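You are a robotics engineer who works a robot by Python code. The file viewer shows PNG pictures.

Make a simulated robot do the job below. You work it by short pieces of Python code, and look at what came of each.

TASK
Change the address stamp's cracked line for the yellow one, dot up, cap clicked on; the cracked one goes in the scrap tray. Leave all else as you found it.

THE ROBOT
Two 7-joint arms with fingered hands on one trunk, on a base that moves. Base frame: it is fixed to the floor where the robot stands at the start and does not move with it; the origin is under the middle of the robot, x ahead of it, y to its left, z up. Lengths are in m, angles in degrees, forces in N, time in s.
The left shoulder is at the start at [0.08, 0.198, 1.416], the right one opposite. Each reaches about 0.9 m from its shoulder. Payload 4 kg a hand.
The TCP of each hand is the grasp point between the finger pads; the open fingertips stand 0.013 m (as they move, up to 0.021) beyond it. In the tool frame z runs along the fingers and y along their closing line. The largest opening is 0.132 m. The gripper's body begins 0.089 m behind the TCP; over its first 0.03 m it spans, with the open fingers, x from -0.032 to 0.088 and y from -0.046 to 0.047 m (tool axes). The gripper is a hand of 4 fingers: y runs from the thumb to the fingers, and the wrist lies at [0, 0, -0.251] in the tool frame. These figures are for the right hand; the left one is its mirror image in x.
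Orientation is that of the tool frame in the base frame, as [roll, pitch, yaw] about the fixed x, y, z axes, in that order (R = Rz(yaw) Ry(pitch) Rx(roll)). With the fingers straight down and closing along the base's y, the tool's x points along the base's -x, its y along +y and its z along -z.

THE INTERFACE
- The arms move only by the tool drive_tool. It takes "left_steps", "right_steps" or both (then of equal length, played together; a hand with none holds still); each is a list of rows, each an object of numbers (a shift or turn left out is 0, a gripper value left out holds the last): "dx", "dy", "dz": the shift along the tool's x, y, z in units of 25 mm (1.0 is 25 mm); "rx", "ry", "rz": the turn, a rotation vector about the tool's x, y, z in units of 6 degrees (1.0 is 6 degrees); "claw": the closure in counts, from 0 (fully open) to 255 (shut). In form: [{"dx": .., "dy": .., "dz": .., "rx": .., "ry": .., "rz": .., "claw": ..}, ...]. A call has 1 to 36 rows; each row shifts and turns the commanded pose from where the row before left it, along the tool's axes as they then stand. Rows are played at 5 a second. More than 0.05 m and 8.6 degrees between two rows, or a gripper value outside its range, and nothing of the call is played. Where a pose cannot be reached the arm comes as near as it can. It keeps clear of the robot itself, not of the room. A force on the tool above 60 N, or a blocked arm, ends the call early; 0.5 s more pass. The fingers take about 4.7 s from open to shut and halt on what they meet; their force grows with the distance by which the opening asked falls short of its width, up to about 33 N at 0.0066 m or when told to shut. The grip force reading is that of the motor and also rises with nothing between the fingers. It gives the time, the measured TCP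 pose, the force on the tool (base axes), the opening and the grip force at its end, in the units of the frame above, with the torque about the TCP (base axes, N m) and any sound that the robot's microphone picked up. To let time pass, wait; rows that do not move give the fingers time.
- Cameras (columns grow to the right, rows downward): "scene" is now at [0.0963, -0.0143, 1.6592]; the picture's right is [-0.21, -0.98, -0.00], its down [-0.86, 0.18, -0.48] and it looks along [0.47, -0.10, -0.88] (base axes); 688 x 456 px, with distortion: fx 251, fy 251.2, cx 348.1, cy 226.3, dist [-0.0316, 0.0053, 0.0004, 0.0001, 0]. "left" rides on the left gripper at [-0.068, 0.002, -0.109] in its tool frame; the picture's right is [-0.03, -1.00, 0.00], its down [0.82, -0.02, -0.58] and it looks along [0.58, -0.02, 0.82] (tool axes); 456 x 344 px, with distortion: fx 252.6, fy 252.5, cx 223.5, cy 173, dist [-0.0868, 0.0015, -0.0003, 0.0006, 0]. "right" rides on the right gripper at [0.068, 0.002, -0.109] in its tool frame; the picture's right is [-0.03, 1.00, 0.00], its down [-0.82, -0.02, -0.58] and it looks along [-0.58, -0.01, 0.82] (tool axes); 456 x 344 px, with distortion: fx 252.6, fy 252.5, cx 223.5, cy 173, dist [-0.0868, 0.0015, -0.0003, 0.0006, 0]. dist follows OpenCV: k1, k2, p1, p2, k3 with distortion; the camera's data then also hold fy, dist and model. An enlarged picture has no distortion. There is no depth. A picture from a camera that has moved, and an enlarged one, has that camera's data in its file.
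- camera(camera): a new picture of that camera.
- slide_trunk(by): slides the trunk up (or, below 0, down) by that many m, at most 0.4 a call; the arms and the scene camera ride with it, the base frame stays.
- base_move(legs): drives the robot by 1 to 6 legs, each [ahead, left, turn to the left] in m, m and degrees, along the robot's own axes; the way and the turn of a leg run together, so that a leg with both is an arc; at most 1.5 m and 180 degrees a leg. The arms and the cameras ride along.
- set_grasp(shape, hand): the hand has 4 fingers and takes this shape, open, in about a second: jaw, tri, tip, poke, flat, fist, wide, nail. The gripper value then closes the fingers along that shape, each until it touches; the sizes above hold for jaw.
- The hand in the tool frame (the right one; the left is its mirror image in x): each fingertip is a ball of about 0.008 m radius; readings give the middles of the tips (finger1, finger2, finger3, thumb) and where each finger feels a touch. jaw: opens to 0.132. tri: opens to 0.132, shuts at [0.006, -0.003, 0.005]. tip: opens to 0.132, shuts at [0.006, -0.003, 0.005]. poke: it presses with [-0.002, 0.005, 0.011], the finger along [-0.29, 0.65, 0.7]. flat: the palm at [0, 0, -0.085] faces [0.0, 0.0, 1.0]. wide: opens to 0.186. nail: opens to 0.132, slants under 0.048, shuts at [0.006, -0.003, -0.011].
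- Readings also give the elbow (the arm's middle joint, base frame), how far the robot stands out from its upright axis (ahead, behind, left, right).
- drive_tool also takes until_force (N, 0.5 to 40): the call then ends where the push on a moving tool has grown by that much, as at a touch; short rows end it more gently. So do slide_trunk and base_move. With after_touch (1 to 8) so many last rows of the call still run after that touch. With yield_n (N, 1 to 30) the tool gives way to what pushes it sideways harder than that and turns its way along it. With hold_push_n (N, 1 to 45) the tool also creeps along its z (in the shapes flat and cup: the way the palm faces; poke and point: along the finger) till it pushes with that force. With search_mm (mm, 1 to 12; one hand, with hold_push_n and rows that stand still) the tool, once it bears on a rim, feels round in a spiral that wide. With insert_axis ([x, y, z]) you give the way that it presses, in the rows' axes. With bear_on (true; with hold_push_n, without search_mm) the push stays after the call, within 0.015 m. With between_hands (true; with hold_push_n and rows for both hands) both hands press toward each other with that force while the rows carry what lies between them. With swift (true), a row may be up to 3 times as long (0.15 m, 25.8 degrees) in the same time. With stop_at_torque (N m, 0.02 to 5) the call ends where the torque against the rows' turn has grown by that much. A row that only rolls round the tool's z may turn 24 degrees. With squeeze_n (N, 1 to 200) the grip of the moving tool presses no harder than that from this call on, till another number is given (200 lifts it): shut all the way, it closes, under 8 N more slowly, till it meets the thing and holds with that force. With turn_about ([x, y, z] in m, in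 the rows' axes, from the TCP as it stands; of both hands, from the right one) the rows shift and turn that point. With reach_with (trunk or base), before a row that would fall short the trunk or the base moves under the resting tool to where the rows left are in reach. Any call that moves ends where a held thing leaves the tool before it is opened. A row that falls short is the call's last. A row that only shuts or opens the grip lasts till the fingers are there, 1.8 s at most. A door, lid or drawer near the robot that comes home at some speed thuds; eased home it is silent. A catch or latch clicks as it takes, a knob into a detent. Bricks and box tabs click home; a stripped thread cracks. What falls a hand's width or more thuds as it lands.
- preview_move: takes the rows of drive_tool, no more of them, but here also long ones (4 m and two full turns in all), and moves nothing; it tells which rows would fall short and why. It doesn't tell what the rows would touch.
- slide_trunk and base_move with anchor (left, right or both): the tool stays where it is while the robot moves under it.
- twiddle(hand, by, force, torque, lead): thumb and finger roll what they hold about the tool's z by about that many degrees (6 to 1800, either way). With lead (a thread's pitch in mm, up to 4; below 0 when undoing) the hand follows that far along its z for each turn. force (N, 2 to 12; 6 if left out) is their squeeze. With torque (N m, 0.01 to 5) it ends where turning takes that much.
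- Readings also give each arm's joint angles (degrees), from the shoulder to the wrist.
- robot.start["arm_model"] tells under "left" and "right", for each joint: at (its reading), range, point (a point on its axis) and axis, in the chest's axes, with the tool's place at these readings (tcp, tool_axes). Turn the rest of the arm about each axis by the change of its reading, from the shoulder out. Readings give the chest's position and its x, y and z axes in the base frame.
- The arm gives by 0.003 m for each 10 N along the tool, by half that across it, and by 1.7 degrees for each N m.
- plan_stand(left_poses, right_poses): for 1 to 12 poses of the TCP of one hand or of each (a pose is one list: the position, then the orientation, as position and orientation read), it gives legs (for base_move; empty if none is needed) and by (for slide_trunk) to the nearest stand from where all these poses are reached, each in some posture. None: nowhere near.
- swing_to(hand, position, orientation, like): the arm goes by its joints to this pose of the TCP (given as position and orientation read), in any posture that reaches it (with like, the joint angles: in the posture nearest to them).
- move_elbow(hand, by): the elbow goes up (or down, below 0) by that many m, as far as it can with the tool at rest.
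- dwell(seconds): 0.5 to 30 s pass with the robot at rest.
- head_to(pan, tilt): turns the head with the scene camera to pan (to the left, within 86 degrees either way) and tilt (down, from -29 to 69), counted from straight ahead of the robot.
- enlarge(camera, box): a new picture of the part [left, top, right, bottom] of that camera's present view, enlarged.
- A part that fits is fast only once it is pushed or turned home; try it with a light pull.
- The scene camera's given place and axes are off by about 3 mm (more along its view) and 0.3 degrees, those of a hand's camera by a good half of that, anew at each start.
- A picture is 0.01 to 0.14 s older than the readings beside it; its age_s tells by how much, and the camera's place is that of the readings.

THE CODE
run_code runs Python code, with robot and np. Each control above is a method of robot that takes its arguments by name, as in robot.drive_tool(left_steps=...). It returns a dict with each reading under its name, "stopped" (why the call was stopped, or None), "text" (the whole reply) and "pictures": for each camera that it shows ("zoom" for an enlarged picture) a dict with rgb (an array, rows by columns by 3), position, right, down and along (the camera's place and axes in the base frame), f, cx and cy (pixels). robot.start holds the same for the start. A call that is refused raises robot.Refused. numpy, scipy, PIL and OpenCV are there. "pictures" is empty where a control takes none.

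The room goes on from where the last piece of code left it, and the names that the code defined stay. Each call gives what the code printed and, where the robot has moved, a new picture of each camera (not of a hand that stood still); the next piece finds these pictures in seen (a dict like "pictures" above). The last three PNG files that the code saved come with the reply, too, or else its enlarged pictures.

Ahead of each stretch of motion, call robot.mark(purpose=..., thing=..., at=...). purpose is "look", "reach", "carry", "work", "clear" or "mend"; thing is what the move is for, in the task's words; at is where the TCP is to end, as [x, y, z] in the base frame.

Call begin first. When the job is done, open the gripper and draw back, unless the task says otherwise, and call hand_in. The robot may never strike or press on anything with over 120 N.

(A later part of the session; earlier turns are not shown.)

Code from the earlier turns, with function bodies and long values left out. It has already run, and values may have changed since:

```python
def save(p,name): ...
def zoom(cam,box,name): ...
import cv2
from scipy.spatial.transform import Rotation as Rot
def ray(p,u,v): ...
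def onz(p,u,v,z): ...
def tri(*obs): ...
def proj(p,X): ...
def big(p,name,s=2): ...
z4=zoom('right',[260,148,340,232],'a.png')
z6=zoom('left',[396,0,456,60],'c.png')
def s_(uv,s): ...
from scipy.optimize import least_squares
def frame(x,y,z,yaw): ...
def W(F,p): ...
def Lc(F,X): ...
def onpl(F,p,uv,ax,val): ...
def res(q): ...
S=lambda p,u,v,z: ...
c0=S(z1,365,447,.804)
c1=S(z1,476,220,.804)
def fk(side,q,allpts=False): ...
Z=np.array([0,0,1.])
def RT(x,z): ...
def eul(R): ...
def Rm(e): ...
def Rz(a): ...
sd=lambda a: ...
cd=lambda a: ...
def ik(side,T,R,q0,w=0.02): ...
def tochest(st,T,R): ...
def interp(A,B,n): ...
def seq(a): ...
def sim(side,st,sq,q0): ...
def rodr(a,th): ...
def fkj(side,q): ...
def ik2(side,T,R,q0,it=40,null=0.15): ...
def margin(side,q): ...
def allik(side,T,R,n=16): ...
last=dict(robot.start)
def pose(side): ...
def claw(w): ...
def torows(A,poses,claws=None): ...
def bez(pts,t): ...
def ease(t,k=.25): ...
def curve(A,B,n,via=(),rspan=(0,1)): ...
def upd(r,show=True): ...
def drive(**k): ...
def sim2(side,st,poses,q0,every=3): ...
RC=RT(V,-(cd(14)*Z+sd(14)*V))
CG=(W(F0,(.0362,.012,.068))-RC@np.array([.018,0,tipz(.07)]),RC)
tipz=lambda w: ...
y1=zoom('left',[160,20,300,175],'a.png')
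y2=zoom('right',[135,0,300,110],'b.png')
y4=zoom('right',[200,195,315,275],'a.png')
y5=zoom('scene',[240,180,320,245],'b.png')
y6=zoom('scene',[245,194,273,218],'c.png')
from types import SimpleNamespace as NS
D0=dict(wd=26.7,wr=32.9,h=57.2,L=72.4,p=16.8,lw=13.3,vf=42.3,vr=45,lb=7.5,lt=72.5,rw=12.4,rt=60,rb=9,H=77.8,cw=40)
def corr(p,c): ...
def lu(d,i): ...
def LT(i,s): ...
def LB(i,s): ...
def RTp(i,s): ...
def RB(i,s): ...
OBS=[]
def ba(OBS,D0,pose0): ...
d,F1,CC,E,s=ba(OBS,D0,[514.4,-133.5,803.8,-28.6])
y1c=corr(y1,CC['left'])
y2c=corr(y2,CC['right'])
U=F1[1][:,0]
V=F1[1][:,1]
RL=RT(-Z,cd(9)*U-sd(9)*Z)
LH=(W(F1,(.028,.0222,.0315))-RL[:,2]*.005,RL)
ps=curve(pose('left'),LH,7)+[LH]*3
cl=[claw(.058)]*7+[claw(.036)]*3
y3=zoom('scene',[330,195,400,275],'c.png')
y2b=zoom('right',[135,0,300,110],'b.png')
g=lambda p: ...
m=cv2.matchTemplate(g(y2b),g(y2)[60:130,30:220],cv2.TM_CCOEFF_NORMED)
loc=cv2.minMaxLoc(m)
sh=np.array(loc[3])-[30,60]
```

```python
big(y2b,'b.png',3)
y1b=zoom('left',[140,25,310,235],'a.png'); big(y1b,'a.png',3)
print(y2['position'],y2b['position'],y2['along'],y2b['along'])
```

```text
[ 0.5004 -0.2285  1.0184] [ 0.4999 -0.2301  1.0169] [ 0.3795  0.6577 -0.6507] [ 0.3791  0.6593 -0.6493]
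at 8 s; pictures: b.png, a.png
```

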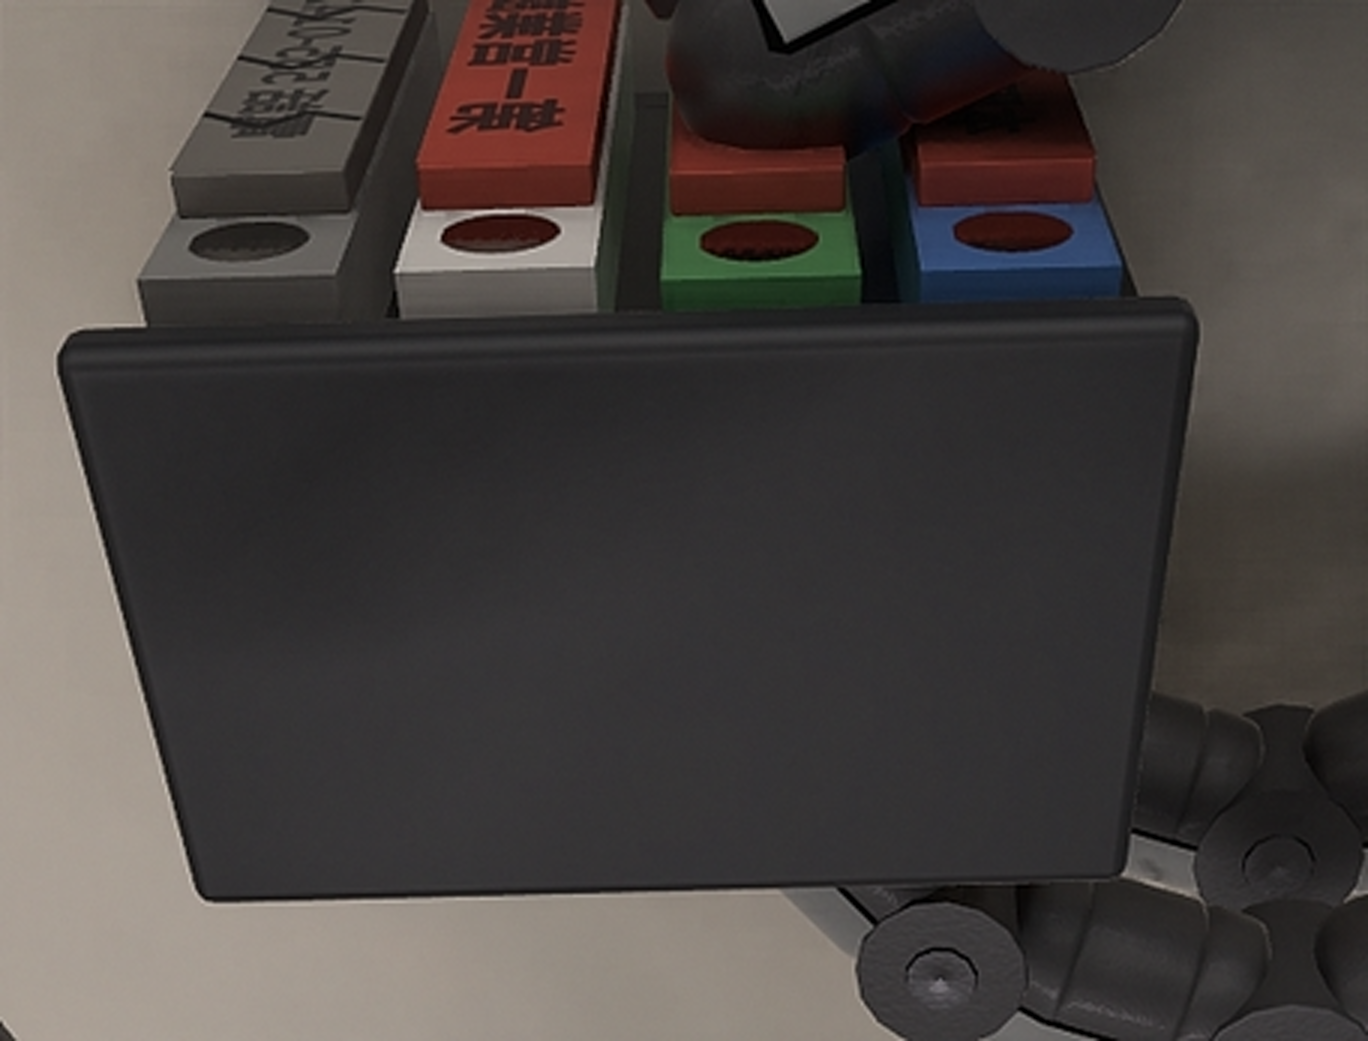

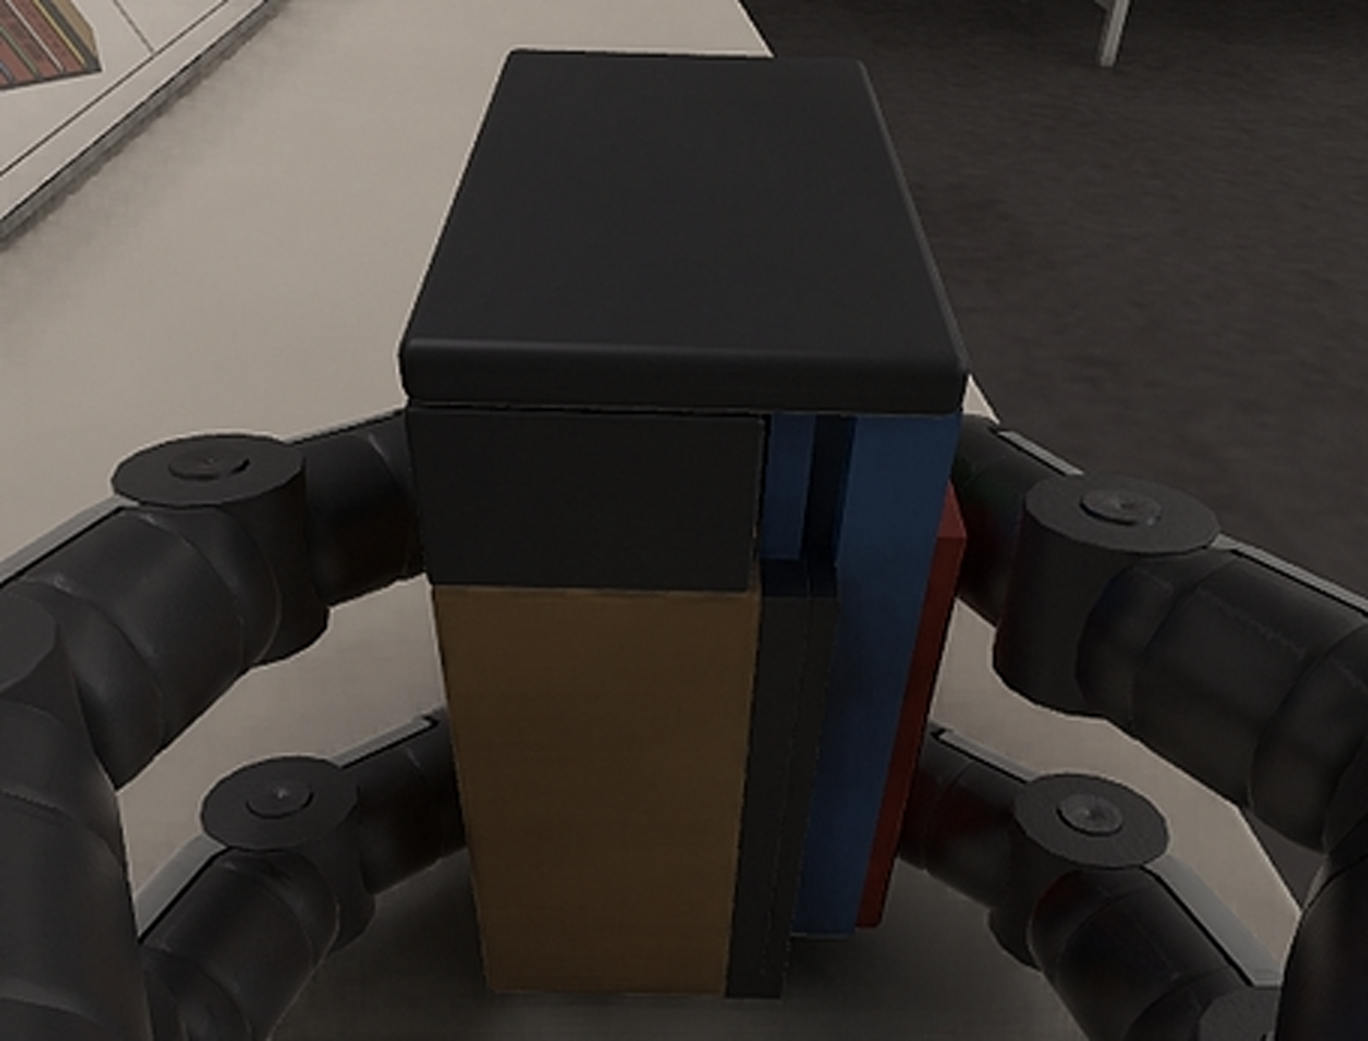

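```python
def fitpose(obs,Fi,free=(1,1,1,1,1,1),sig=(5,5,5,3,3,3)):
    # obs: list of (pic,cam,scale,[(fn or mm point,uv)]) ; returns frame
    c=W(Fi,(.036,.022,.04))
    def mk(x):
        R=Rot.from_rotvec(np.radians(x[3:])).as_matrix(); return (c+R@(Fi[0]-c)+x[:3]/1000,R@Fi[1])
    def f(x):
        F=mk(x); r=[]
        for p,cam,s,ob in obs:
            q=corr(p,CC[cam]); X=W(F,np.array([g(d) if callable(g) else g for g,_ in ob])/1000); uv=np.array([s_(u,s) for _,u in ob])
            r+=list(((proj(q,X)-uv)/p['f']/0.001).ravel())
        return np.r_[r,x/np.array(sig)]
    s=least_squares(f,np.zeros(6),loss='soft_l1'); print('fit shift uvw',(s.x[:3]@Fi[1]).round(2),'rot',(s.x[3:]@Fi[1]).round(2),'rms',np.sqrt(np.mean(s.fun[:-6]**2)).round(2)); return mk(s.x)
oR=(y2b,'right',3,[(LT(3,1),(137,281)),(LT(3,-1),(335,275)),(LT(2,1),(394,272)),(LT(2,-1),(595,266)),(RTp(3,1),(171,177)),(RTp(3,-1),(343,171)),(RTp(2,1),(416,169)),(RTp(2,-1),(592,163))])
oL=(y1b,'left',3,[(lambda d:(0,0,0),(487,992)),(lambda d:(0,d.wr,0),(781,999)),(lambda d:(0,d.wd,0),(725,997)),(lambda d:(0,0,d.h),(432,587)),(lambda d:(0,d.wd,d.h),(759,594)),(lambda d:(0,d.wr,d.h),(837,596))])
F2=fitpose([oR],F1,sig=(5,5,2,.3,.3,3)); F2L=fitpose([oL],F1,sig=(5,5,2,.3,.3,3))
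RC=RT(V,-(cd(17)*Z+sd(17)*V))
CG=(W(F2,(.0366,.012,.0695))-RC@np.array([.018,0,.0045]),RC)
assert np.linalg.norm(F2[0]-F1[0])<.006
ps=curve(pose('right'),CG,6)
robot.mark(purpose='reach',thing='cap',at=CG[0].tolist())
r=drive(right_steps=torows(pose('right'),ps),until_force=4)
print(CG[0])
```

```text
fit shift uvw [ 3.49  1.95 -1.25] rot [ 0.3  -0.08 -0.23] rms 0.38
fit shift uvw [ 4.59  0.98 -0.83] rot [-0.28 -0.41 -0.54] rms 0.91
time_s: 10.5
left_position: [0.5253, -0.1657, 0.8329]
left_orientation: [-179.2, 81.0, 151.9]
left_ft_force: [0.7, -0.6, 1.4]
left_torque: [0.04, 0.03, -0.01]
left_gripper_width: 0.0413
left_finger_force: 25.4
left_shape: jaw
left_fingertips: [[-0.0184, 0.0271, 0.0039], [0.0184, 0.0277, 0.0032], [0.0181, -0.0273, 0.0042], [-0.0177, -0.027, 0.0041]]
left_touch: [[-0.0178, 0.0213, 0.004], [0.0181, 0.0218, 0.0039], [0.0177, -0.0218, 0.0044], [-0.0183, -0.0224, 0.0044]]
left_joint angles: [-47.1, 23.8, -16.1, 41.3, 20.9, 41.9, 55.6]
left_elbow: [0.1656, 0.1057, 1.0993]
right_position: [0.5504, -0.1527, 0.8784]
right_orientation: [179.8, 16.8, -118.3]
right_ft_force: [-0.3, 0.1, -0.5]
right_torque: [0.0, 0.0, 0.04]
right_gripper_width: 0.0849
right_finger_force: 0.1
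right_shape: jaw
right_fingertips: [[0.0178, 0.0499, 0.0054], [-0.018, 0.0504, 0.006], [-0.0185, -0.0505, 0.0056], [0.0176, -0.0517, 0.0048]]
right_joint angles: [2.5, 1.4, 32.7, 61.1, 161.4, 106.5, -7.7]
right_elbow: [0.2092, -0.2037, 1.1306]
right joints allow a turn about the tool's z of: [180.0, -160.0]
trunk travel left (down, up): [-0.826, 0.014]
robot x, y, heading: [-0.0003, -0.0007, 0.1]
stands out: [0.623, 0.275, 0.292, 0.275]
chest position: [0.0026, -0.0014, 1.4151]
chest axes: [[1.0, 0.0, -0.002], [0.0, 1.0, 0.0009], [0.002, -0.0009, 1.0]]
head pan, tilt: [-12.0, 61.3]
[ 0.5516 -0.1528  0.8794]
at 10 s; pictures: scene, right
```

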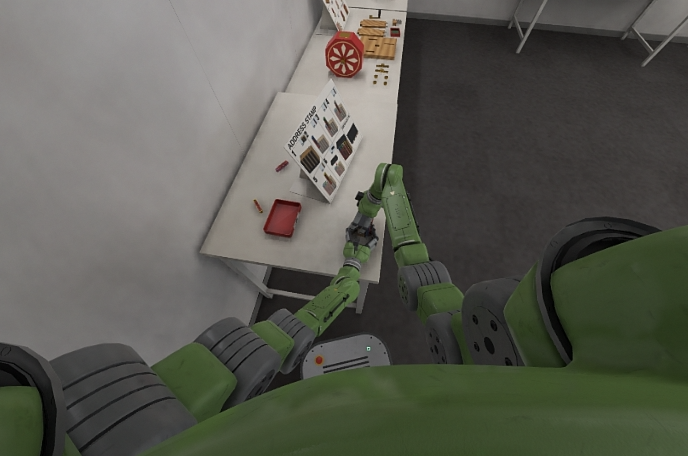

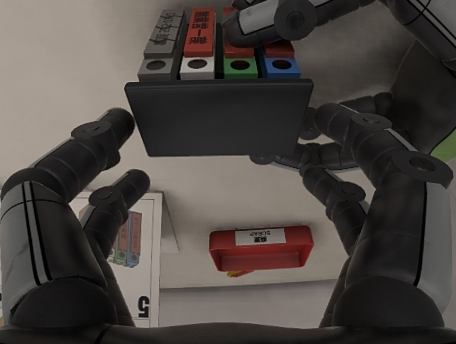

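```python
def cam(c,name=None,s=2):
    p=robot.camera(camera=c)['pictures'][c]
    if name: big(p,name,s)
    return p
pl=cam('left','a.png')
def tips(side):
    T,R=pose(side); return T+np.array(last[side+'_fingertips'])@R.T
print(1000*Lc(F2,tips('right')))
```

```text
[[-14.3255  12.4985  67.8829]
 [-15.1026 -21.9925  77.4753]
 [ 85.7914 -23.2245  77.8012]
 [ 87.2717  11.605   68.314 ]]
at 10 s; pictures: a.png
```

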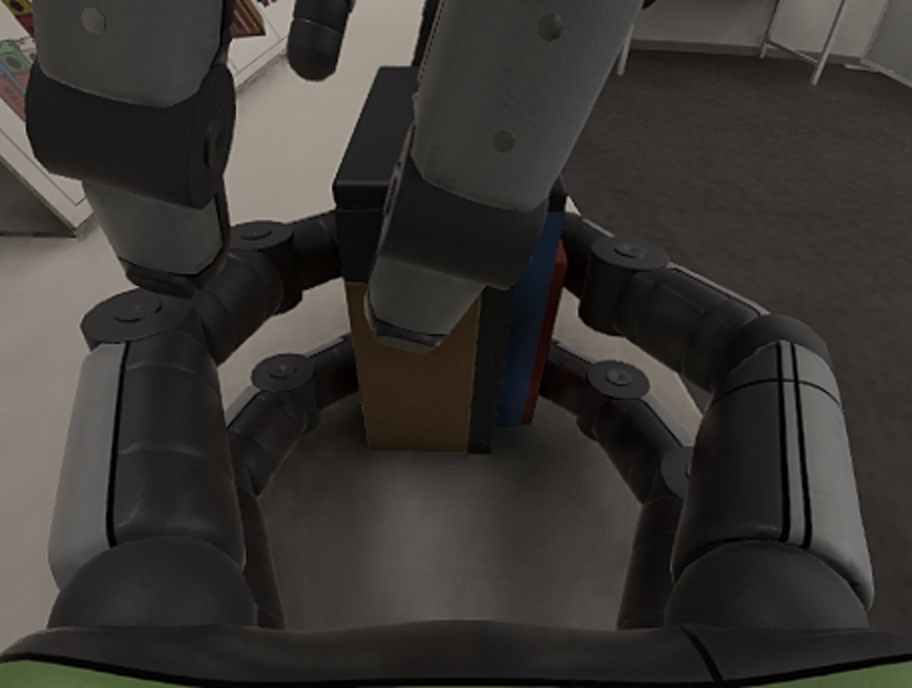

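```python
robot.mark(purpose='reach',thing='cap',at=CG[0].tolist())
r=drive(right_steps=[dict(claw=claw(.061))]*3,squeeze_n=33)
print(1000*Lc(F2,tips('right')))
y7=zoom('right',[110,0,330,165],'b.png'); big(y7,'b.png',3)
pl=cam('left','a.png')
```

```text
time_s: 12.2
left_position: [0.525, -0.1654, 0.8329]
left_orientation: [-179.2, 81.1, 151.9]
left_ft_force: [-1.6, 0.4, -0.3]
left_mean force: [-0.91, 0.29, 0.77]
left_torque: [0.03, 0.01, 0.01]
left_gripper_width: 0.0413
left_finger_force: 25.5
left_shape: jaw
left_fingertips: [[-0.0184, 0.0271, 0.0039], [0.0184, 0.0277, 0.0032], [0.0181, -0.0273, 0.0042], [-0.0177, -0.027, 0.0041]]
left_touch: [[-0.0182, 0.0226, 0.0033], [0.0189, 0.0216, 0.0043], [0.0182, -0.022, 0.0045], [-0.0183, -0.0222, 0.0038]]
left_joint angles: [-47.1, 23.7, -16.1, 41.3, 20.9, 42.0, 55.5]
left_elbow: [0.1644, 0.1056, 1.1003]
right_position: [0.5514, -0.1531, 0.8796]
right_orientation: [179.9, 16.8, -118.2]
right_ft_force: [1.8, -0.9, 0.5]
right_mean force: [1.55, -0.54, 0.05]
right_torque: [-0.04, -0.06, -0.01]
right_gripper_width: 0.0607
right_finger_force: 2.3
right_shape: jaw
right_fingertips: [[0.0179, 0.0408, 0.0046], [-0.0182, 0.0277, 0.0033], [-0.0182, -0.027, 0.0038], [0.0191, -0.0428, 0.0055]]
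right_touch: [[0.0176, 0.0363, 0.0045], -, -, [0.0175, -0.0378, 0.0054]]
right_joint angles: [2.5, 1.4, 32.7, 61.2, 161.3, 106.4, -7.6]
right_elbow: [0.2092, -0.2037, 1.1306]
right joints allow a turn about the tool's z of: [180.0, -160.0]
trunk travel left (down, up): [-0.826, 0.014]
robot x, y, heading: [-0.0003, -0.0007, 0.1]
stands out: [0.615, 0.275, 0.292, 0.275]
chest position: [0.0026, -0.0014, 1.4151]
chest axes: [[1.0, 0.0, -0.002], [0.0, 1.0, 0.0008], [0.002, -0.0008, 1.0]]
head pan, tilt: [-12.0, 61.3]
[[ -4.1181  12.6578  69.7365]
 [  8.6481 -21.7139  81.2307]
 [ 63.3439 -22.3938  80.7341]
 [ 79.4863  12.7307  68.5065]]
at 12 s; pictures: scene, right, b.png, a.png
```

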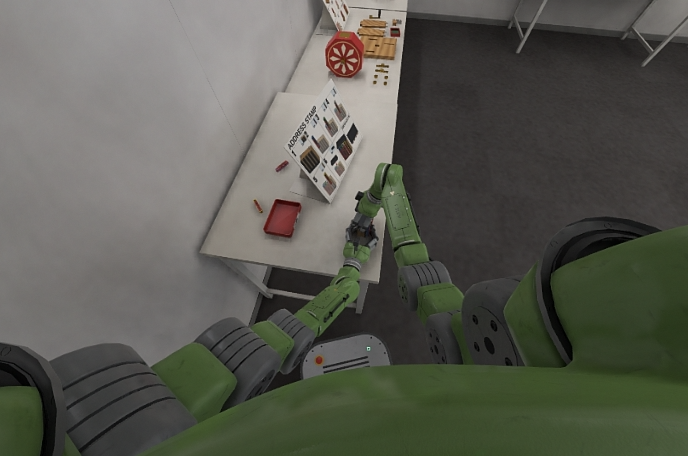

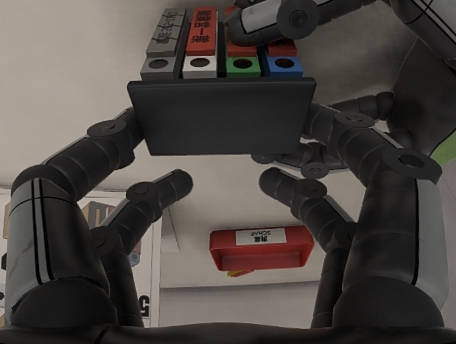

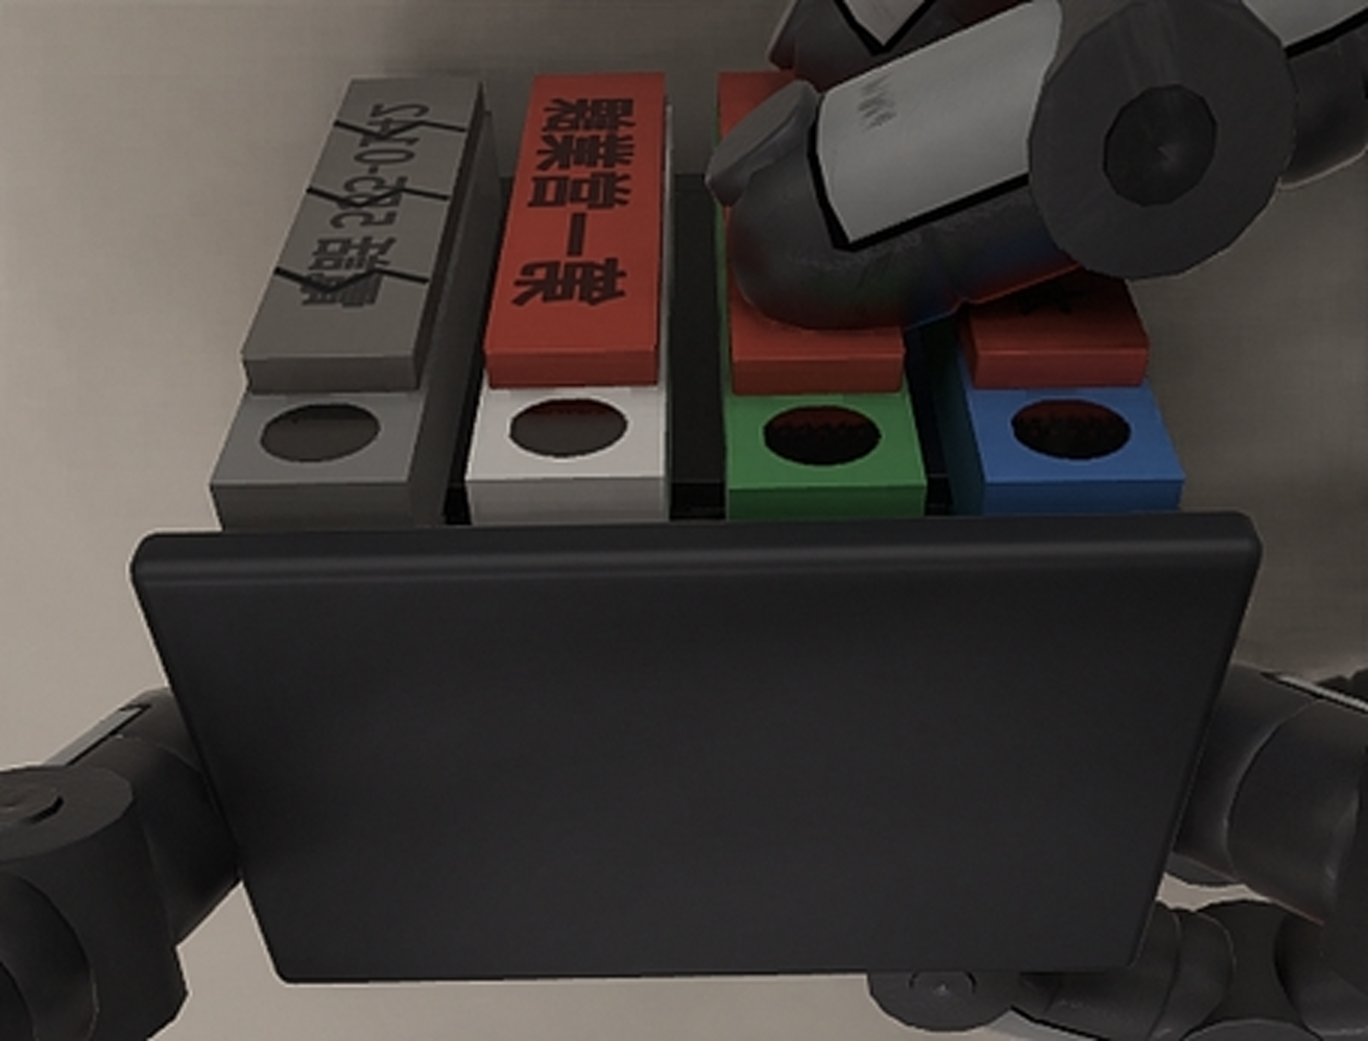

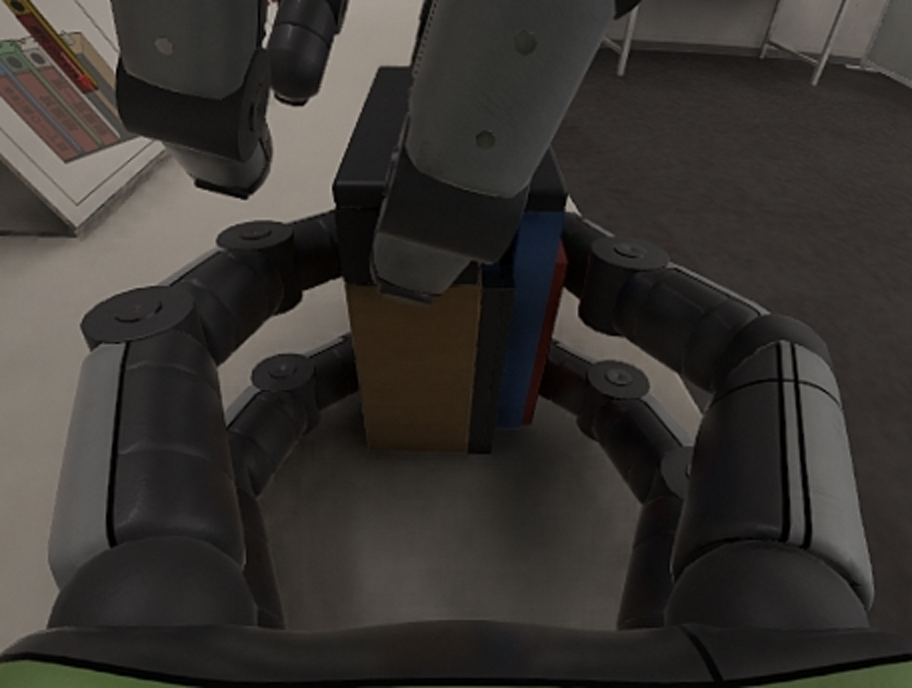

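```python
def brief(side='right'):
    ks=['position','orientation','ft_force','mean force','torque','gripper_width','finger_force','fingertips','touch','joint angles']
    for k in ks:
        if side+'_'+k in r: print(side,k,np.array(r[side+'_'+k],dtype=object).tolist())
r=drive(right_steps=[dict(claw=255)]*3,squeeze_n=30)
```

```text
time_s: 13.2
left_position: [0.5252, -0.1662, 0.8332]
left_orientation: [-179.3, 81.1, 152.0]
left_ft_force: [-1.1, 0.9, 1.8]
left_mean force: [-2.0, 1.17, 1.49]
left_torque: [0.0, -0.02, 0.0]
left_gripper_width: 0.0413
left_finger_force: 25.9
left_shape: jaw
left_fingertips: [[-0.0184, 0.0271, 0.0039], [0.0184, 0.0277, 0.0032], [0.0181, -0.0273, 0.0042], [-0.0177, -0.027, 0.0041]]
left_touch: [[-0.0176, 0.0227, 0.0049], [0.018, 0.0226, 0.0035], [0.0179, -0.0223, 0.0049], [-0.0189, -0.0215, 0.0045]]
left_joint angles: [-47.2, 23.6, -16.1, 41.4, 21.0, 42.1, 55.5]
left_elbow: [0.1644, 0.1056, 1.1003]
right_position: [0.5517, -0.1532, 0.8796]
right_orientation: [-180.0, 16.9, -118.2]
right_ft_force: [3.2, -1.6, -1.2]
right_mean force: [2.61, -1.26, 0.26]
right_torque: [-0.03, -0.11, 0.04]
right_gripper_width: 0.0521
right_finger_force: 29.9
right_shape: jaw
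right_fingertips: [[0.0179, 0.0408, 0.0046], [-0.018, 0.0048, -0.0028], [-0.0186, -0.0047, -0.0032], [0.0176, -0.0415, 0.0053]]
right_touch: [[0.0183, 0.0368, 0.0049], -, -, [0.0187, -0.0368, 0.0053]]
right_joint angles: [2.5, 1.4, 32.7, 61.2, 161.3, 106.3, -7.6]
right_elbow: [0.2092, -0.2037, 1.1306]
right joints allow a turn about the tool's z of: [180.0, -160.0]
trunk travel left (down, up): [-0.826, 0.014]
robot x, y, heading: [-0.0003, -0.0007, 0.1]
stands out: [0.608, 0.275, 0.292, 0.275]
chest position: [0.0026, -0.0014, 1.4151]
chest axes: [[1.0, 0.0, -0.002], [0.0, 1.0, 0.0008], [0.002, -0.0008, 1.0]]
head pan, tilt: [-12.0, 61.3]
at 13 s; pictures: scene, right
```

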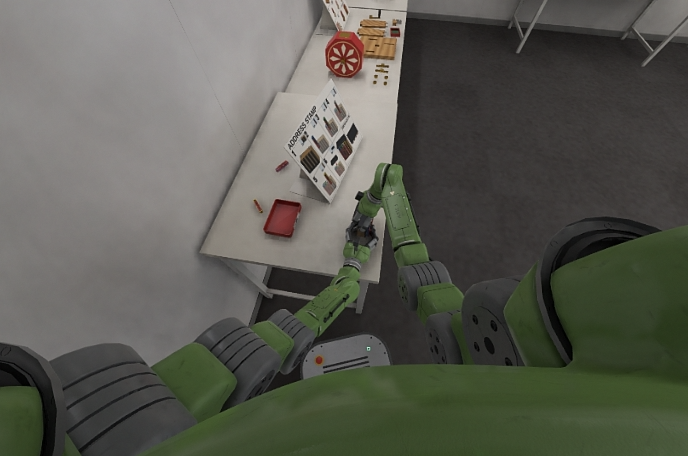

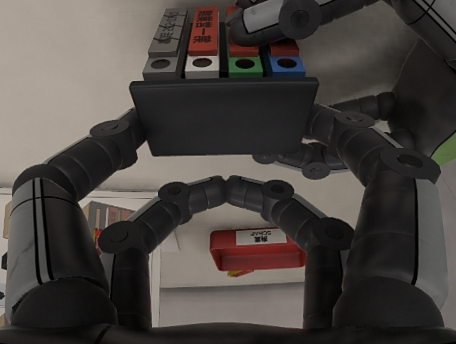

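```python
CAPSEAT=pose('right'); y7=zoom('right',[110,0,330,165],'ref_cap.png')
def wrows(side,dw,n,cl=None):
    R=pose(side)[1]; v=R.T@np.array(dw,float)/n/.025
    row=dict(dx=float(v[0]),dy=float(v[1]),dz=float(v[2]))
    if cl is not None: row['claw']=cl
    return [dict(row) for _ in range(n)]
robot.mark(purpose='work',thing='cap',at=(CAPSEAT[0]+Z*.02).tolist())
r=drive(right_steps=wrows('right',Z*.02+U*.0007,10),until_force=32)
pl=cam('left','a.png')
```

```text
time_s: 15.5
left_position: [0.5247, -0.1666, 0.8336]
left_orientation: [-179.2, 81.2, 152.1]
left_ft_force: [-0.7, 0.2, 0.3]
left_torque: [0.02, 0.03, -0.02]
left_gripper_width: 0.0413
left_finger_force: 25.6
left_shape: jaw
left_fingertips: [[-0.0184, 0.0271, 0.0039], [0.0184, 0.0277, 0.0032], [0.0181, -0.0273, 0.0042], [-0.0177, -0.027, 0.0041]]
left_touch: [[-0.0176, 0.0217, 0.0042], [0.0175, 0.0213, 0.0037], [0.0184, -0.0224, 0.0051], [-0.0189, -0.0212, 0.0044]]
left_joint angles: [-47.1, 23.8, -16.1, 41.2, 20.9, 41.9, 55.6]
left_elbow: [0.164, 0.1071, 1.1019]
right_position: [0.5525, -0.1529, 0.9005]
right_orientation: [179.8, 16.8, -118.3]
right_ft_force: [0.1, -0.1, 0.5]
right_torque: [0.03, 0.03, 0.03]
right_gripper_width: 0.0519
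right_finger_force: 30.2
right_shape: jaw
right_fingertips: [[0.0179, 0.0408, 0.0046], [-0.018, 0.0048, -0.0028], [-0.0186, -0.0047, -0.0032], [0.0176, -0.0415, 0.0053]]
right_touch: [[0.0179, 0.0372, 0.005], -, -, [0.0179, -0.0367, 0.004]]
right_joint angles: [2.5, 0.6, 35.3, 62.5, 159.3, 110.7, -9.0]
right_elbow: [0.2112, -0.2019, 1.1343]
right joints allow a turn about the tool's z of: [180.0, -160.0]
trunk travel left (down, up): [-0.826, 0.014]
robot x, y, heading: [-0.0003, -0.0007, 0.1]
stands out: [0.609, 0.275, 0.293, 0.275]
chest position: [0.0026, -0.0013, 1.4151]
chest axes: [[1.0, 0.0, -0.002], [0.0, 1.0, 0.0008], [0.002, -0.0008, 1.0]]
head pan, tilt: [-12.0, 61.3]
heard: pop
at 16 s; pictures: scene, right, ref_cap.png, a.png
```

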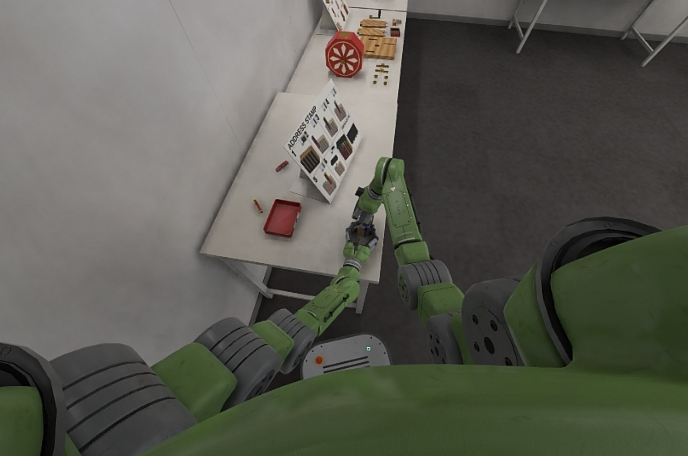

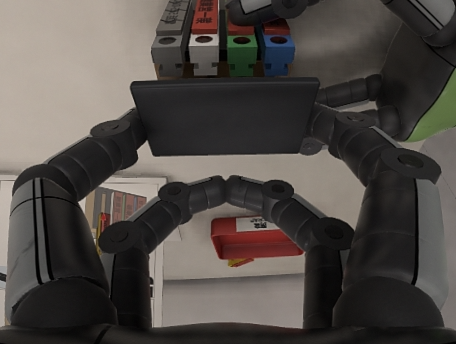

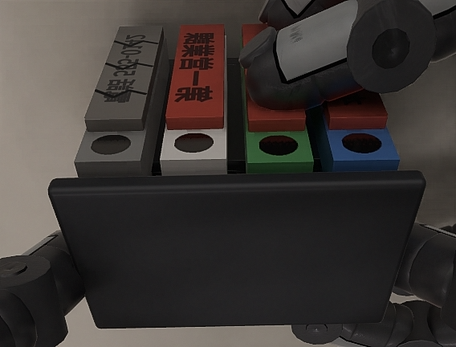

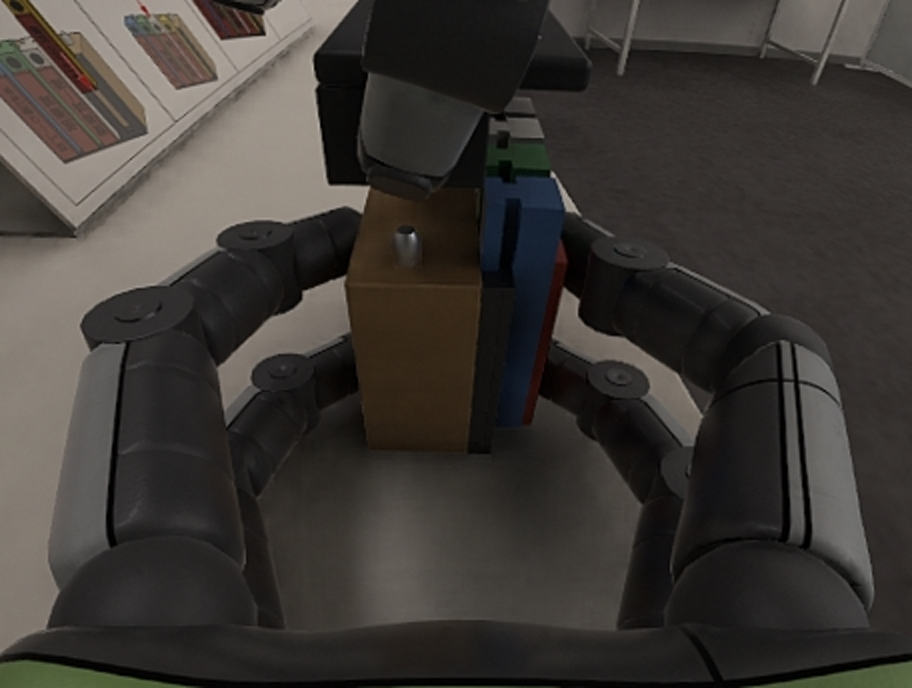

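```python
ZT=0.8015
y4c=corr(y4,CC['right']); fl=lambda uv:(455-s_(uv,2)[0],346-s_(uv,2)[1])
def Sp(p): q=dict(p); q['position']=np.array(p['position'])+np.array([.0085,0,0]); return q
for a,b in [((950,436),(648,460)),((877,645),(279,482)),((961,474),(650,556))]:
    print('label',tri((Sp(y5),*s_(a,2)),(y4c,*fl(b))))
print('ycorner',tri((Sp(y6),*s_((587,227),2)),(y4c,*fl((698,132)))),tri((Sp(y6),*s_((774,553),2)),(y4c,*fl((534,196)))))
TR=np.array([onz(Sp(y5),*s_(uv,2),ZT+.031) for uv in [(625,256),(982,312),(830,762),(447,695)]]); print('tray rim',TR,TR.mean(0))
Yt=np.array([onz(Sp(y6),*s_(uv,2),ZT+.0145) for uv in [(500,269),(587,227),(703,616),(788,571)]]); print(Yt)
Ytop=Yt[:2].mean(0);Ybot=Yt[2:].mean(0);Yd=(Ytop-Ybot);print(np.linalg.norm(Yd),np.degrees(np.arctan2(Yd[1],Yd[0])));Yd/=np.linalg.norm(Yd)
T,R=pose('right')
CP=(CAPSEAT[0]+U*.125-V*.015-Z*.0574,R)
print(robot.preview_move(right_steps=torows((T,R),[(CP[0]+Z*.08,R),CP]))['text'])
```

```text
label (array([0.6551, 0.0664, 0.8275]), [0.0009141722475189017, 0.0009141722475188084])
label (array([0.5912, 0.0936, 0.8284]), [0.00043908349922074303, 0.0004390834992207483])
label (array([0.6555, 0.067 , 0.8058]), [0.0005133117977741607, 0.0005133117977742022])
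ycorner (array([0.7614, 0.233 , 0.8157]), [0.0010686284277102852, 0.0010686284277103303]) (array([0.7004, 0.2097, 0.8189]), [0.0010839492184709582, 0.0010839492184707164])
tray rim [[0.7312 0.1506 0.8325]
 [0.6905 0.0522 0.8325]
 [0.5555 0.109  0.8325]
 [0.597  0.2076 0.8325]] [0.6436 0.1299 0.8325]
[[0.7552 0.2448 0.816 ]
 [0.7598 0.233  0.816 ]
 [0.6931 0.2201 0.816 ]
 [0.6979 0.2087 0.816 ]]
0.06662542461866944 21.547149617665827
right hand would fall short: row 1, 2 (row 1: joint 5 at its end (1 is at the shoulder); short by 0.011 m and 0.0 degrees; the last pose is in reach with the trunk moved by -0.15 m; with reach_with the robot looks for a place from which the rows are in reach)
right fingertips at the last pose, as now bent (base frame): [[0.624, -0.193, 0.812], [0.672, -0.183, 0.83], [0.681, -0.187, 0.83], [0.697, -0.233, 0.812]]
at 16 s; pictures: scene
```

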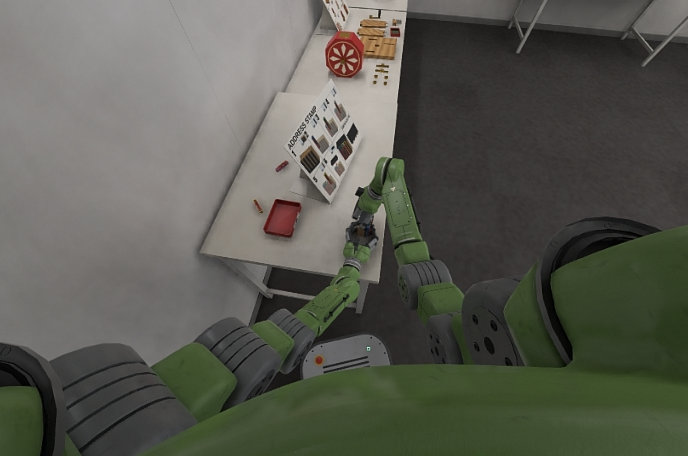

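```python
def stnow():
    c=last['chest position']; return (c[0],c[1],last['robot x, y, heading'][2],c[2])
qR=np.array(last['right_joint angles'])
pin=np.array([.018,0,.005]); P0=CAPSEAT[0]+CAPSEAT[1]@pin
for du,dv,dy in [(.115,-.03,-25),(.11,-.03,-35),(.10,-.045,-20),(.09,-.06,-20),(.08,-.06,0),(.08,-.06,-20),(.06,-.065,20),(.09,-.03,60),(.085,-.02,90)]:
    R2=Rz(dy)@R; Pp=P0+U*du+V*dv-Z*.0574; T2=Pp-R2@pin
    q,e=ik2('right',*tochest(stnow(),T2,R2),qR)
    pts=T2+np.array([[.018,.055,.005],[.018,.075,-.04],[-.018,.055,.005],[-.018,-.055,.005],[.018,-.055,.005]])@R2.T
    print(du,dv,dy,q.round(0),round(e,1),(Lc(F2,pts)*1000).round(0).tolist())
print(Lc(F2,[c0,c1]))
```

```text
0.115 -0.03 -25 [  3.  33.  -3.  56. 164.  88.  23.] 40.6 [[102.0, -41.0, 12.0], [78.0, -37.0, 55.0], [116.0, -72.0, 22.0], [216.0, -27.0, 22.0], [202.0, 5.0, 12.0]]
0.11 -0.03 -35 [  2.  32.   1.  52. 164.  83.  36.] 25.5 [[102.0, -49.0, 12.0], [78.0, -50.0, 55.0], [121.0, -78.0, 22.0], [212.0, -15.0, 22.0], [192.0, 13.0, 12.0]]
0.1 -0.045 -20 [  1.  33.  -3.  58. 164.  90.  19.] 40.7 [[85.0, -51.0, 12.0], [62.0, -46.0, 55.0], [97.0, -84.0, 22.0], [200.0, -47.0, 22.0], [189.0, -15.0, 12.0]]
0.09 -0.06 -20 [ -1.  33.  -3.  57. 164.  89.  21.] 38.6 [[75.0, -66.0, 12.0], [52.0, -61.0, 55.0], [87.0, -99.0, 22.0], [190.0, -62.0, 22.0], [179.0, -30.0, 12.0]]
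0.08 -0.06 0 [ -0.  33.  -3.  59. 164.  97.  -2.] 48.2 [[62.0, -47.0, 12.0], [42.0, -34.0, 55.0], [62.0, -82.0, 22.0], [172.0, -83.0, 22.0], [172.0, -48.0, 12.0]]
0.08 -0.06 -20 [ -1.  31.  -2.  58. 164.  89.  22.] 34.0 [[65.0, -66.0, 12.0], [42.0, -61.0, 55.0], [77.0, -99.0, 22.0], [180.0, -62.0, 22.0], [169.0, -29.0, 12.0]]
0.06 -0.065 20 [ -1.  34.  -3.  56. 164. 102. -24.] 43.4 [[45.0, -34.0, 12.0], [31.0, -15.0, 55.0], [33.0, -66.0, 22.0], [136.0, -104.0, 22.0], [148.0, -72.0, 11.0]]
0.09 -0.03 60 [  3.  62. -26.  36. 164.  97. -68.] 40.6 [[100.0, 30.0, 12.0], [101.0, 53.0, 56.0], [70.0, 13.0, 23.0], [124.0, -83.0, 22.0], [154.0, -66.0, 11.0]]
0.085 -0.02 90 [  2.  67. -17.  10. 163.  88. -90.] 51.8 [[122.0, 47.0, 12.0], [136.0, 67.0, 56.0], [88.0, 47.0, 23.0], [87.0, -63.0, 22.0], [122.0, -63.0, 11.0]]
[[ 0.1049 -0.1434  0.003 ]
 [ 0.5126 -0.1163  0.0037]]
at 16 s; pictures: none, as the robot has not moved
```

```python
st1=(.0026,-.0013,.1,1.4151-.072)
for du,dv,dy in [(.115,-.03,-25),(.11,-.03,-15),(.10,-.045,-20),(.10,-.04,-10),(.10,-.04,0),(.08,-.06,0),(.08,-.06,-20),(.06,-.065,20)]:
    R2=Rz(dy)@R; Pp=P0+U*du+V*dv-Z*.0574; T2=Pp-R2@pin
    q,e=ik2('right',*tochest(st1,T2,R2),qR)
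    pts=T2+np.array([[.018,.055,.005],[.018,.075,-.04],[-.018,.055,.005],[-.018,-.055,.005],[.018,-.055,.005]])@R2.T
    print(du,dv,dy,q.round(0),round(e,1),(Lc(F2,pts)*1000).round(0).tolist())
    print('   ',robot.preview_move(right_steps=torows((T,R),[(T2+Z*.085,R2),(T2+Z*.069,R2)]))['text'].split('\n')[0])
RK=RT(U,-Z); RY=RT(Yd,-Z); RI=RT(Z,-V)
Ypin=Ytop-Yd*.010; Ypin[2]=ZT+.0105
sq=[('crack',W(F2,(.062+.018,.034,.072)),RK),('crackup',W(F2,(.08,.034,.16)),RK)]
q=sim('right',st1,sq,qR)
for st2 in [(.12,.14,15,1.343),(.10,.14,20,1.343),(.08,.10,25,1.28),(.10,.10,15,1.28),(.05,.05,35,1.28)]:
    print(st2)
    sim('right',st2,[('trayup',np.array([.65,.12,.95]),Rz(20)@RK),('tray',np.array([.65,.12,.88]),Rz(20)@RK),('yel',Ypin+Yd*.018+Z*.005,RY)],q)
    print('left',ik2('left',*tochest(st2,*LH),np.array(last['left_joint angles'])))
print(allik('right',*tochest(st1,W(F2,(.062,.042,.095)),RI)))
```

```text
0.115 -0.03 -25 [  4.  34.   5.  50. 164.  93.  21.] 0.0 [[102.0, -41.0, 12.0], [78.0, -37.0, 55.0], [116.0, -72.0, 22.0], [216.0, -27.0, 22.0], [202.0, 5.0, 12.0]]
    every row is in reach
0.11 -0.03 -15 [  4.  43. -12.  60. 164.  96.   9.] 0.3 [[94.0, -32.0, 12.0], [71.0, -24.0, 55.0], [102.0, -65.0, 22.0], [209.0, -38.0, 22.0], [200.0, -4.0, 12.0]]
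    right hand would fall short: row 2 (row 2: joint 5 at its end (1 is at the shoulder); short by 0.003 m and 0.0 degrees; another posture of the arm reaches the last pose; with reach_with the robot looks for a place from which the rows are in reach)
0.1 -0.045 -20 [  2.  33.   6.  52. 164.  94.  17.] 0.0 [[85.0, -51.0, 12.0], [62.0, -46.0, 55.0], [97.0, -84.0, 22.0], [200.0, -47.0, 22.0], [189.0, -15.0, 12.0]]
    every row is in reach
0.1 -0.04 -10 [  3.  43. -12.  60. 164.  98.   5.] 0.4 [[83.0, -37.0, 12.0], [61.0, -28.0, 55.0], [88.0, -71.0, 22.0], [197.0, -53.0, 22.0], [191.0, -19.0, 12.0]]
    right hand would fall short: row 2 (row 2: joint 5 at its end (1 is at the shoulder); short by 0.004 m and 0.0 degrees; another posture of the arm reaches the last pose; with reach_with the robot looks for a place from which the rows are in reach)
0.1 -0.04 0 [  3.  40.  -5.  55. 164. 101.  -7.] 4.3 [[82.0, -27.0, 12.0], [62.0, -15.0, 55.0], [82.0, -62.0, 22.0], [192.0, -63.0, 22.0], [192.0, -28.0, 12.0]]
    right hand would fall short: row 2 (row 2: joint 5 at its end (1 is at the shoulder); short by 0.011 m and 0.0 degrees; another posture of the arm reaches the last pose; with reach_with the robot looks for a place from which the rows are in reach)
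0.08 -0.06 0 [  1.  43. -12.  60. 164. 100.  -4.] 0.3 [[62.0, -47.0, 12.0], [42.0, -34.0, 55.0], [62.0, -82.0, 22.0], [172.0, -83.0, 22.0], [172.0, -48.0, 12.0]]
    every row is in reach
0.08 -0.06 -20 [ -1.  27.  13.  51. 163.  94.  20.] 0.0 [[65.0, -66.0, 12.0], [42.0, -61.0, 55.0], [77.0, -99.0, 22.0], [180.0, -62.0, 22.0], [169.0, -29.0, 12.0]]
    every row is in reach
0.06 -0.065 20 [ -0.  36.   4.  49. 163. 105. -25.] 0.0 [[45.0, -34.0, 12.0], [31.0, -15.0, 55.0], [33.0, -66.0, 22.0], [136.0, -104.0, 22.0], [148.0, -72.0, 11.0]]
    every row is in reach
crack [   1.    8.   49.   41.  138.  122. -104.] 0.0 0.0
crackup [   1.    6.   64.   38.  128.  138. -115.] 0.0 0.0
(0.12, 0.14, 15, 1.343)
trayup [  -5.  -12.   74.   47.  125.  141. -116.] 0.0 0.0
tray [  -5.  -10.   61.   51.  134.  128. -107.] 0.0 0.0
yel [ -13.   62.   -8.   18.  155.   86. -109.] 0.2 0.2
left (array([-82.8397,  28.7068,  -1.8487,  31.7993,  54.1764,  49.7601,  24.0776]), np.float64(4.742874840267547e-13))
(0.1, 0.14, 20, 1.343)
trayup [   1.  -11.   74.   47.  125.  141. -118.] 0.0 0.0
tray [   1.  -10.   61.   50.  134.  128. -109.] 0.0 0.0
yel [  -6.   62.   -7.   18.  155.   86. -110.] 0.2 0.2
left (array([-83.2443,  46.7977, -19.1496,  23.1726,  42.1667,  49.9692,  36.7284]), np.float64(2.32897638870609))
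(0.08, 0.1, 25, 1.28)
trayup [   3.   -6.   83.   36.  118.  150. -122.] 0.0 0.0
tray [   3.   -7.   70.   45.  127.  139. -113.] 0.0 0.0
yel [  -3.   56.    8.   18.  150.   99. -113.] 0.0 0.0
left (array([-81.3376,  19.4206,  -1.4927,  59.754 ,  77.8634,  31.8763,   1.1888]), np.float64(1.2412670766236365e-13))
(0.1, 0.1, 15, 1.28)
trayup [  -9.   -1.   79.   35.  119.  149. -119.] 0.0 0.0
tray [  -9.   -2.   66.   43.  128.  138. -110.] 0.0 0.0
yel [ -15.   71.  -12.   19.  153.   91. -108.] 6.3 6.3
left (array([-78.0394,  13.1696,  -1.4238,  68.5825,  81.7432,  39.5247,  -6.2905]), np.float64(2.077037090527612e-13))
(0.05, 0.05, 35, 1.28)
trayup [  11.   -1.   79.   35.  119.  150. -119.] 0.0 0.0
tray [  11.   -2.   66.   43.  128.  138. -110.] 0.0 0.0
yel [   5.   71.  -12.   19.  153.   91. -109.] 5.1 5.1
left (array([-79.8132,  19.3375,  -1.5264,  59.92  ,  75.5188,  18.871 ,   8.0713]), np.float64(2.5438405243138007e-13))
{np.False_: array([  33.,   13.,   19.,   33.,  126., -115.,   13.]), np.True_: array([  33.,   12.,   25.,   26., -130.,  115.,  114.])}
at 16 s; pictures: scene
```

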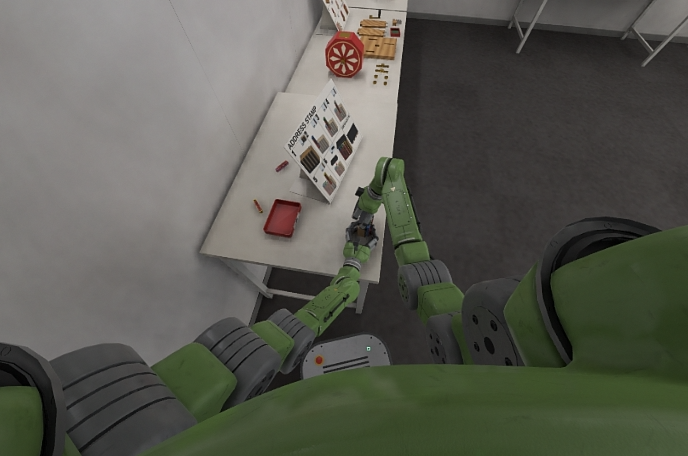

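```python
R2=Rz(-20)@R; Pp=P0+U*.10-V*.045-Z*.0574; CP=(Pp-R2@pin,R2)
up=(CP[0]+Z*.098,R2)
ps=curve(pose('right'),up,8,via=[pose('right')[0]+Z*.02+U*.02-V*.01])
robot.mark(purpose='carry',thing='cap',at=CP[0].tolist())
r=upd(robot.drive_tool(right_steps=torows(pose('right'),ps)),False); print(r['stopped'],r['right_position'],up[0])
assert r['stopped'] is None and np.linalg.norm(pose('right')[0]-up[0])<.005
r=upd(robot.slide_trunk(by=-0.088,anchor='left'))
pl=cam('left','a.png')
```

```text
None [0.6651, -0.1659, 0.9202] [ 0.6654 -0.1648  0.9202]
time_s: 19.6
left_position: [0.5249, -0.1665, 0.8337]
left_orientation: [-179.2, 81.0, 152.0]
left_ft_force: [0.4, -0.2, -0.4]
left_torque: [0.02, 0.02, 0.0]
left_gripper_width: 0.0413
left_finger_force: 25.6
left_shape: jaw
left_fingertips: [[-0.0184, 0.0271, 0.0039], [0.0184, 0.0277, 0.0032], [0.0181, -0.0273, 0.0042], [-0.0177, -0.027, 0.0041]]
left_touch: [[-0.0177, 0.0224, 0.0033], [0.0182, 0.0222, 0.0045], [0.0183, -0.0218, 0.0047], [-0.018, -0.0219, 0.0044]]
left_joint angles: [-47.1, 6.2, -7.9, 75.4, 63.7, 22.4, 19.1]
left_elbow: [0.1152, 0.1635, 0.9952]
right_position: [0.6652, -0.1646, 0.8311]
right_orientation: [179.9, 17.0, -138.3]
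right_ft_force: [0.9, 0.1, -0.7]
right_torque: [0.04, 0.0, 0.02]
right_gripper_width: 0.0519
right_finger_force: 29.9
right_shape: jaw
right_fingertips: [[0.0179, 0.0408, 0.0046], [-0.018, 0.0048, -0.0028], [-0.0186, -0.0047, -0.0032], [0.0176, -0.0415, 0.0053]]
right_touch: [[0.0176, 0.0373, 0.0053], -, -, [0.0176, -0.0371, 0.0054]]
right_joint angles: [1.6, 25.9, 21.8, 45.5, 162.2, 97.0, 16.6]
right_elbow: [0.3025, -0.2035, 1.0957]
trunk travel left (down, up): [-0.738, 0.102]
robot x, y, heading: [-0.0003, -0.0007, 0.1]
stands out: [0.715, 0.275, 0.293, 0.275]
chest position: [0.0035, -0.0013, 1.3287]
chest axes: [[1.0, 0.0, -0.0025], [0.0, 1.0, 0.0007], [0.0025, -0.0007, 1.0]]
head pan, tilt: [-12.0, 61.3]
at 20 s; pictures: scene, right, a.png
```

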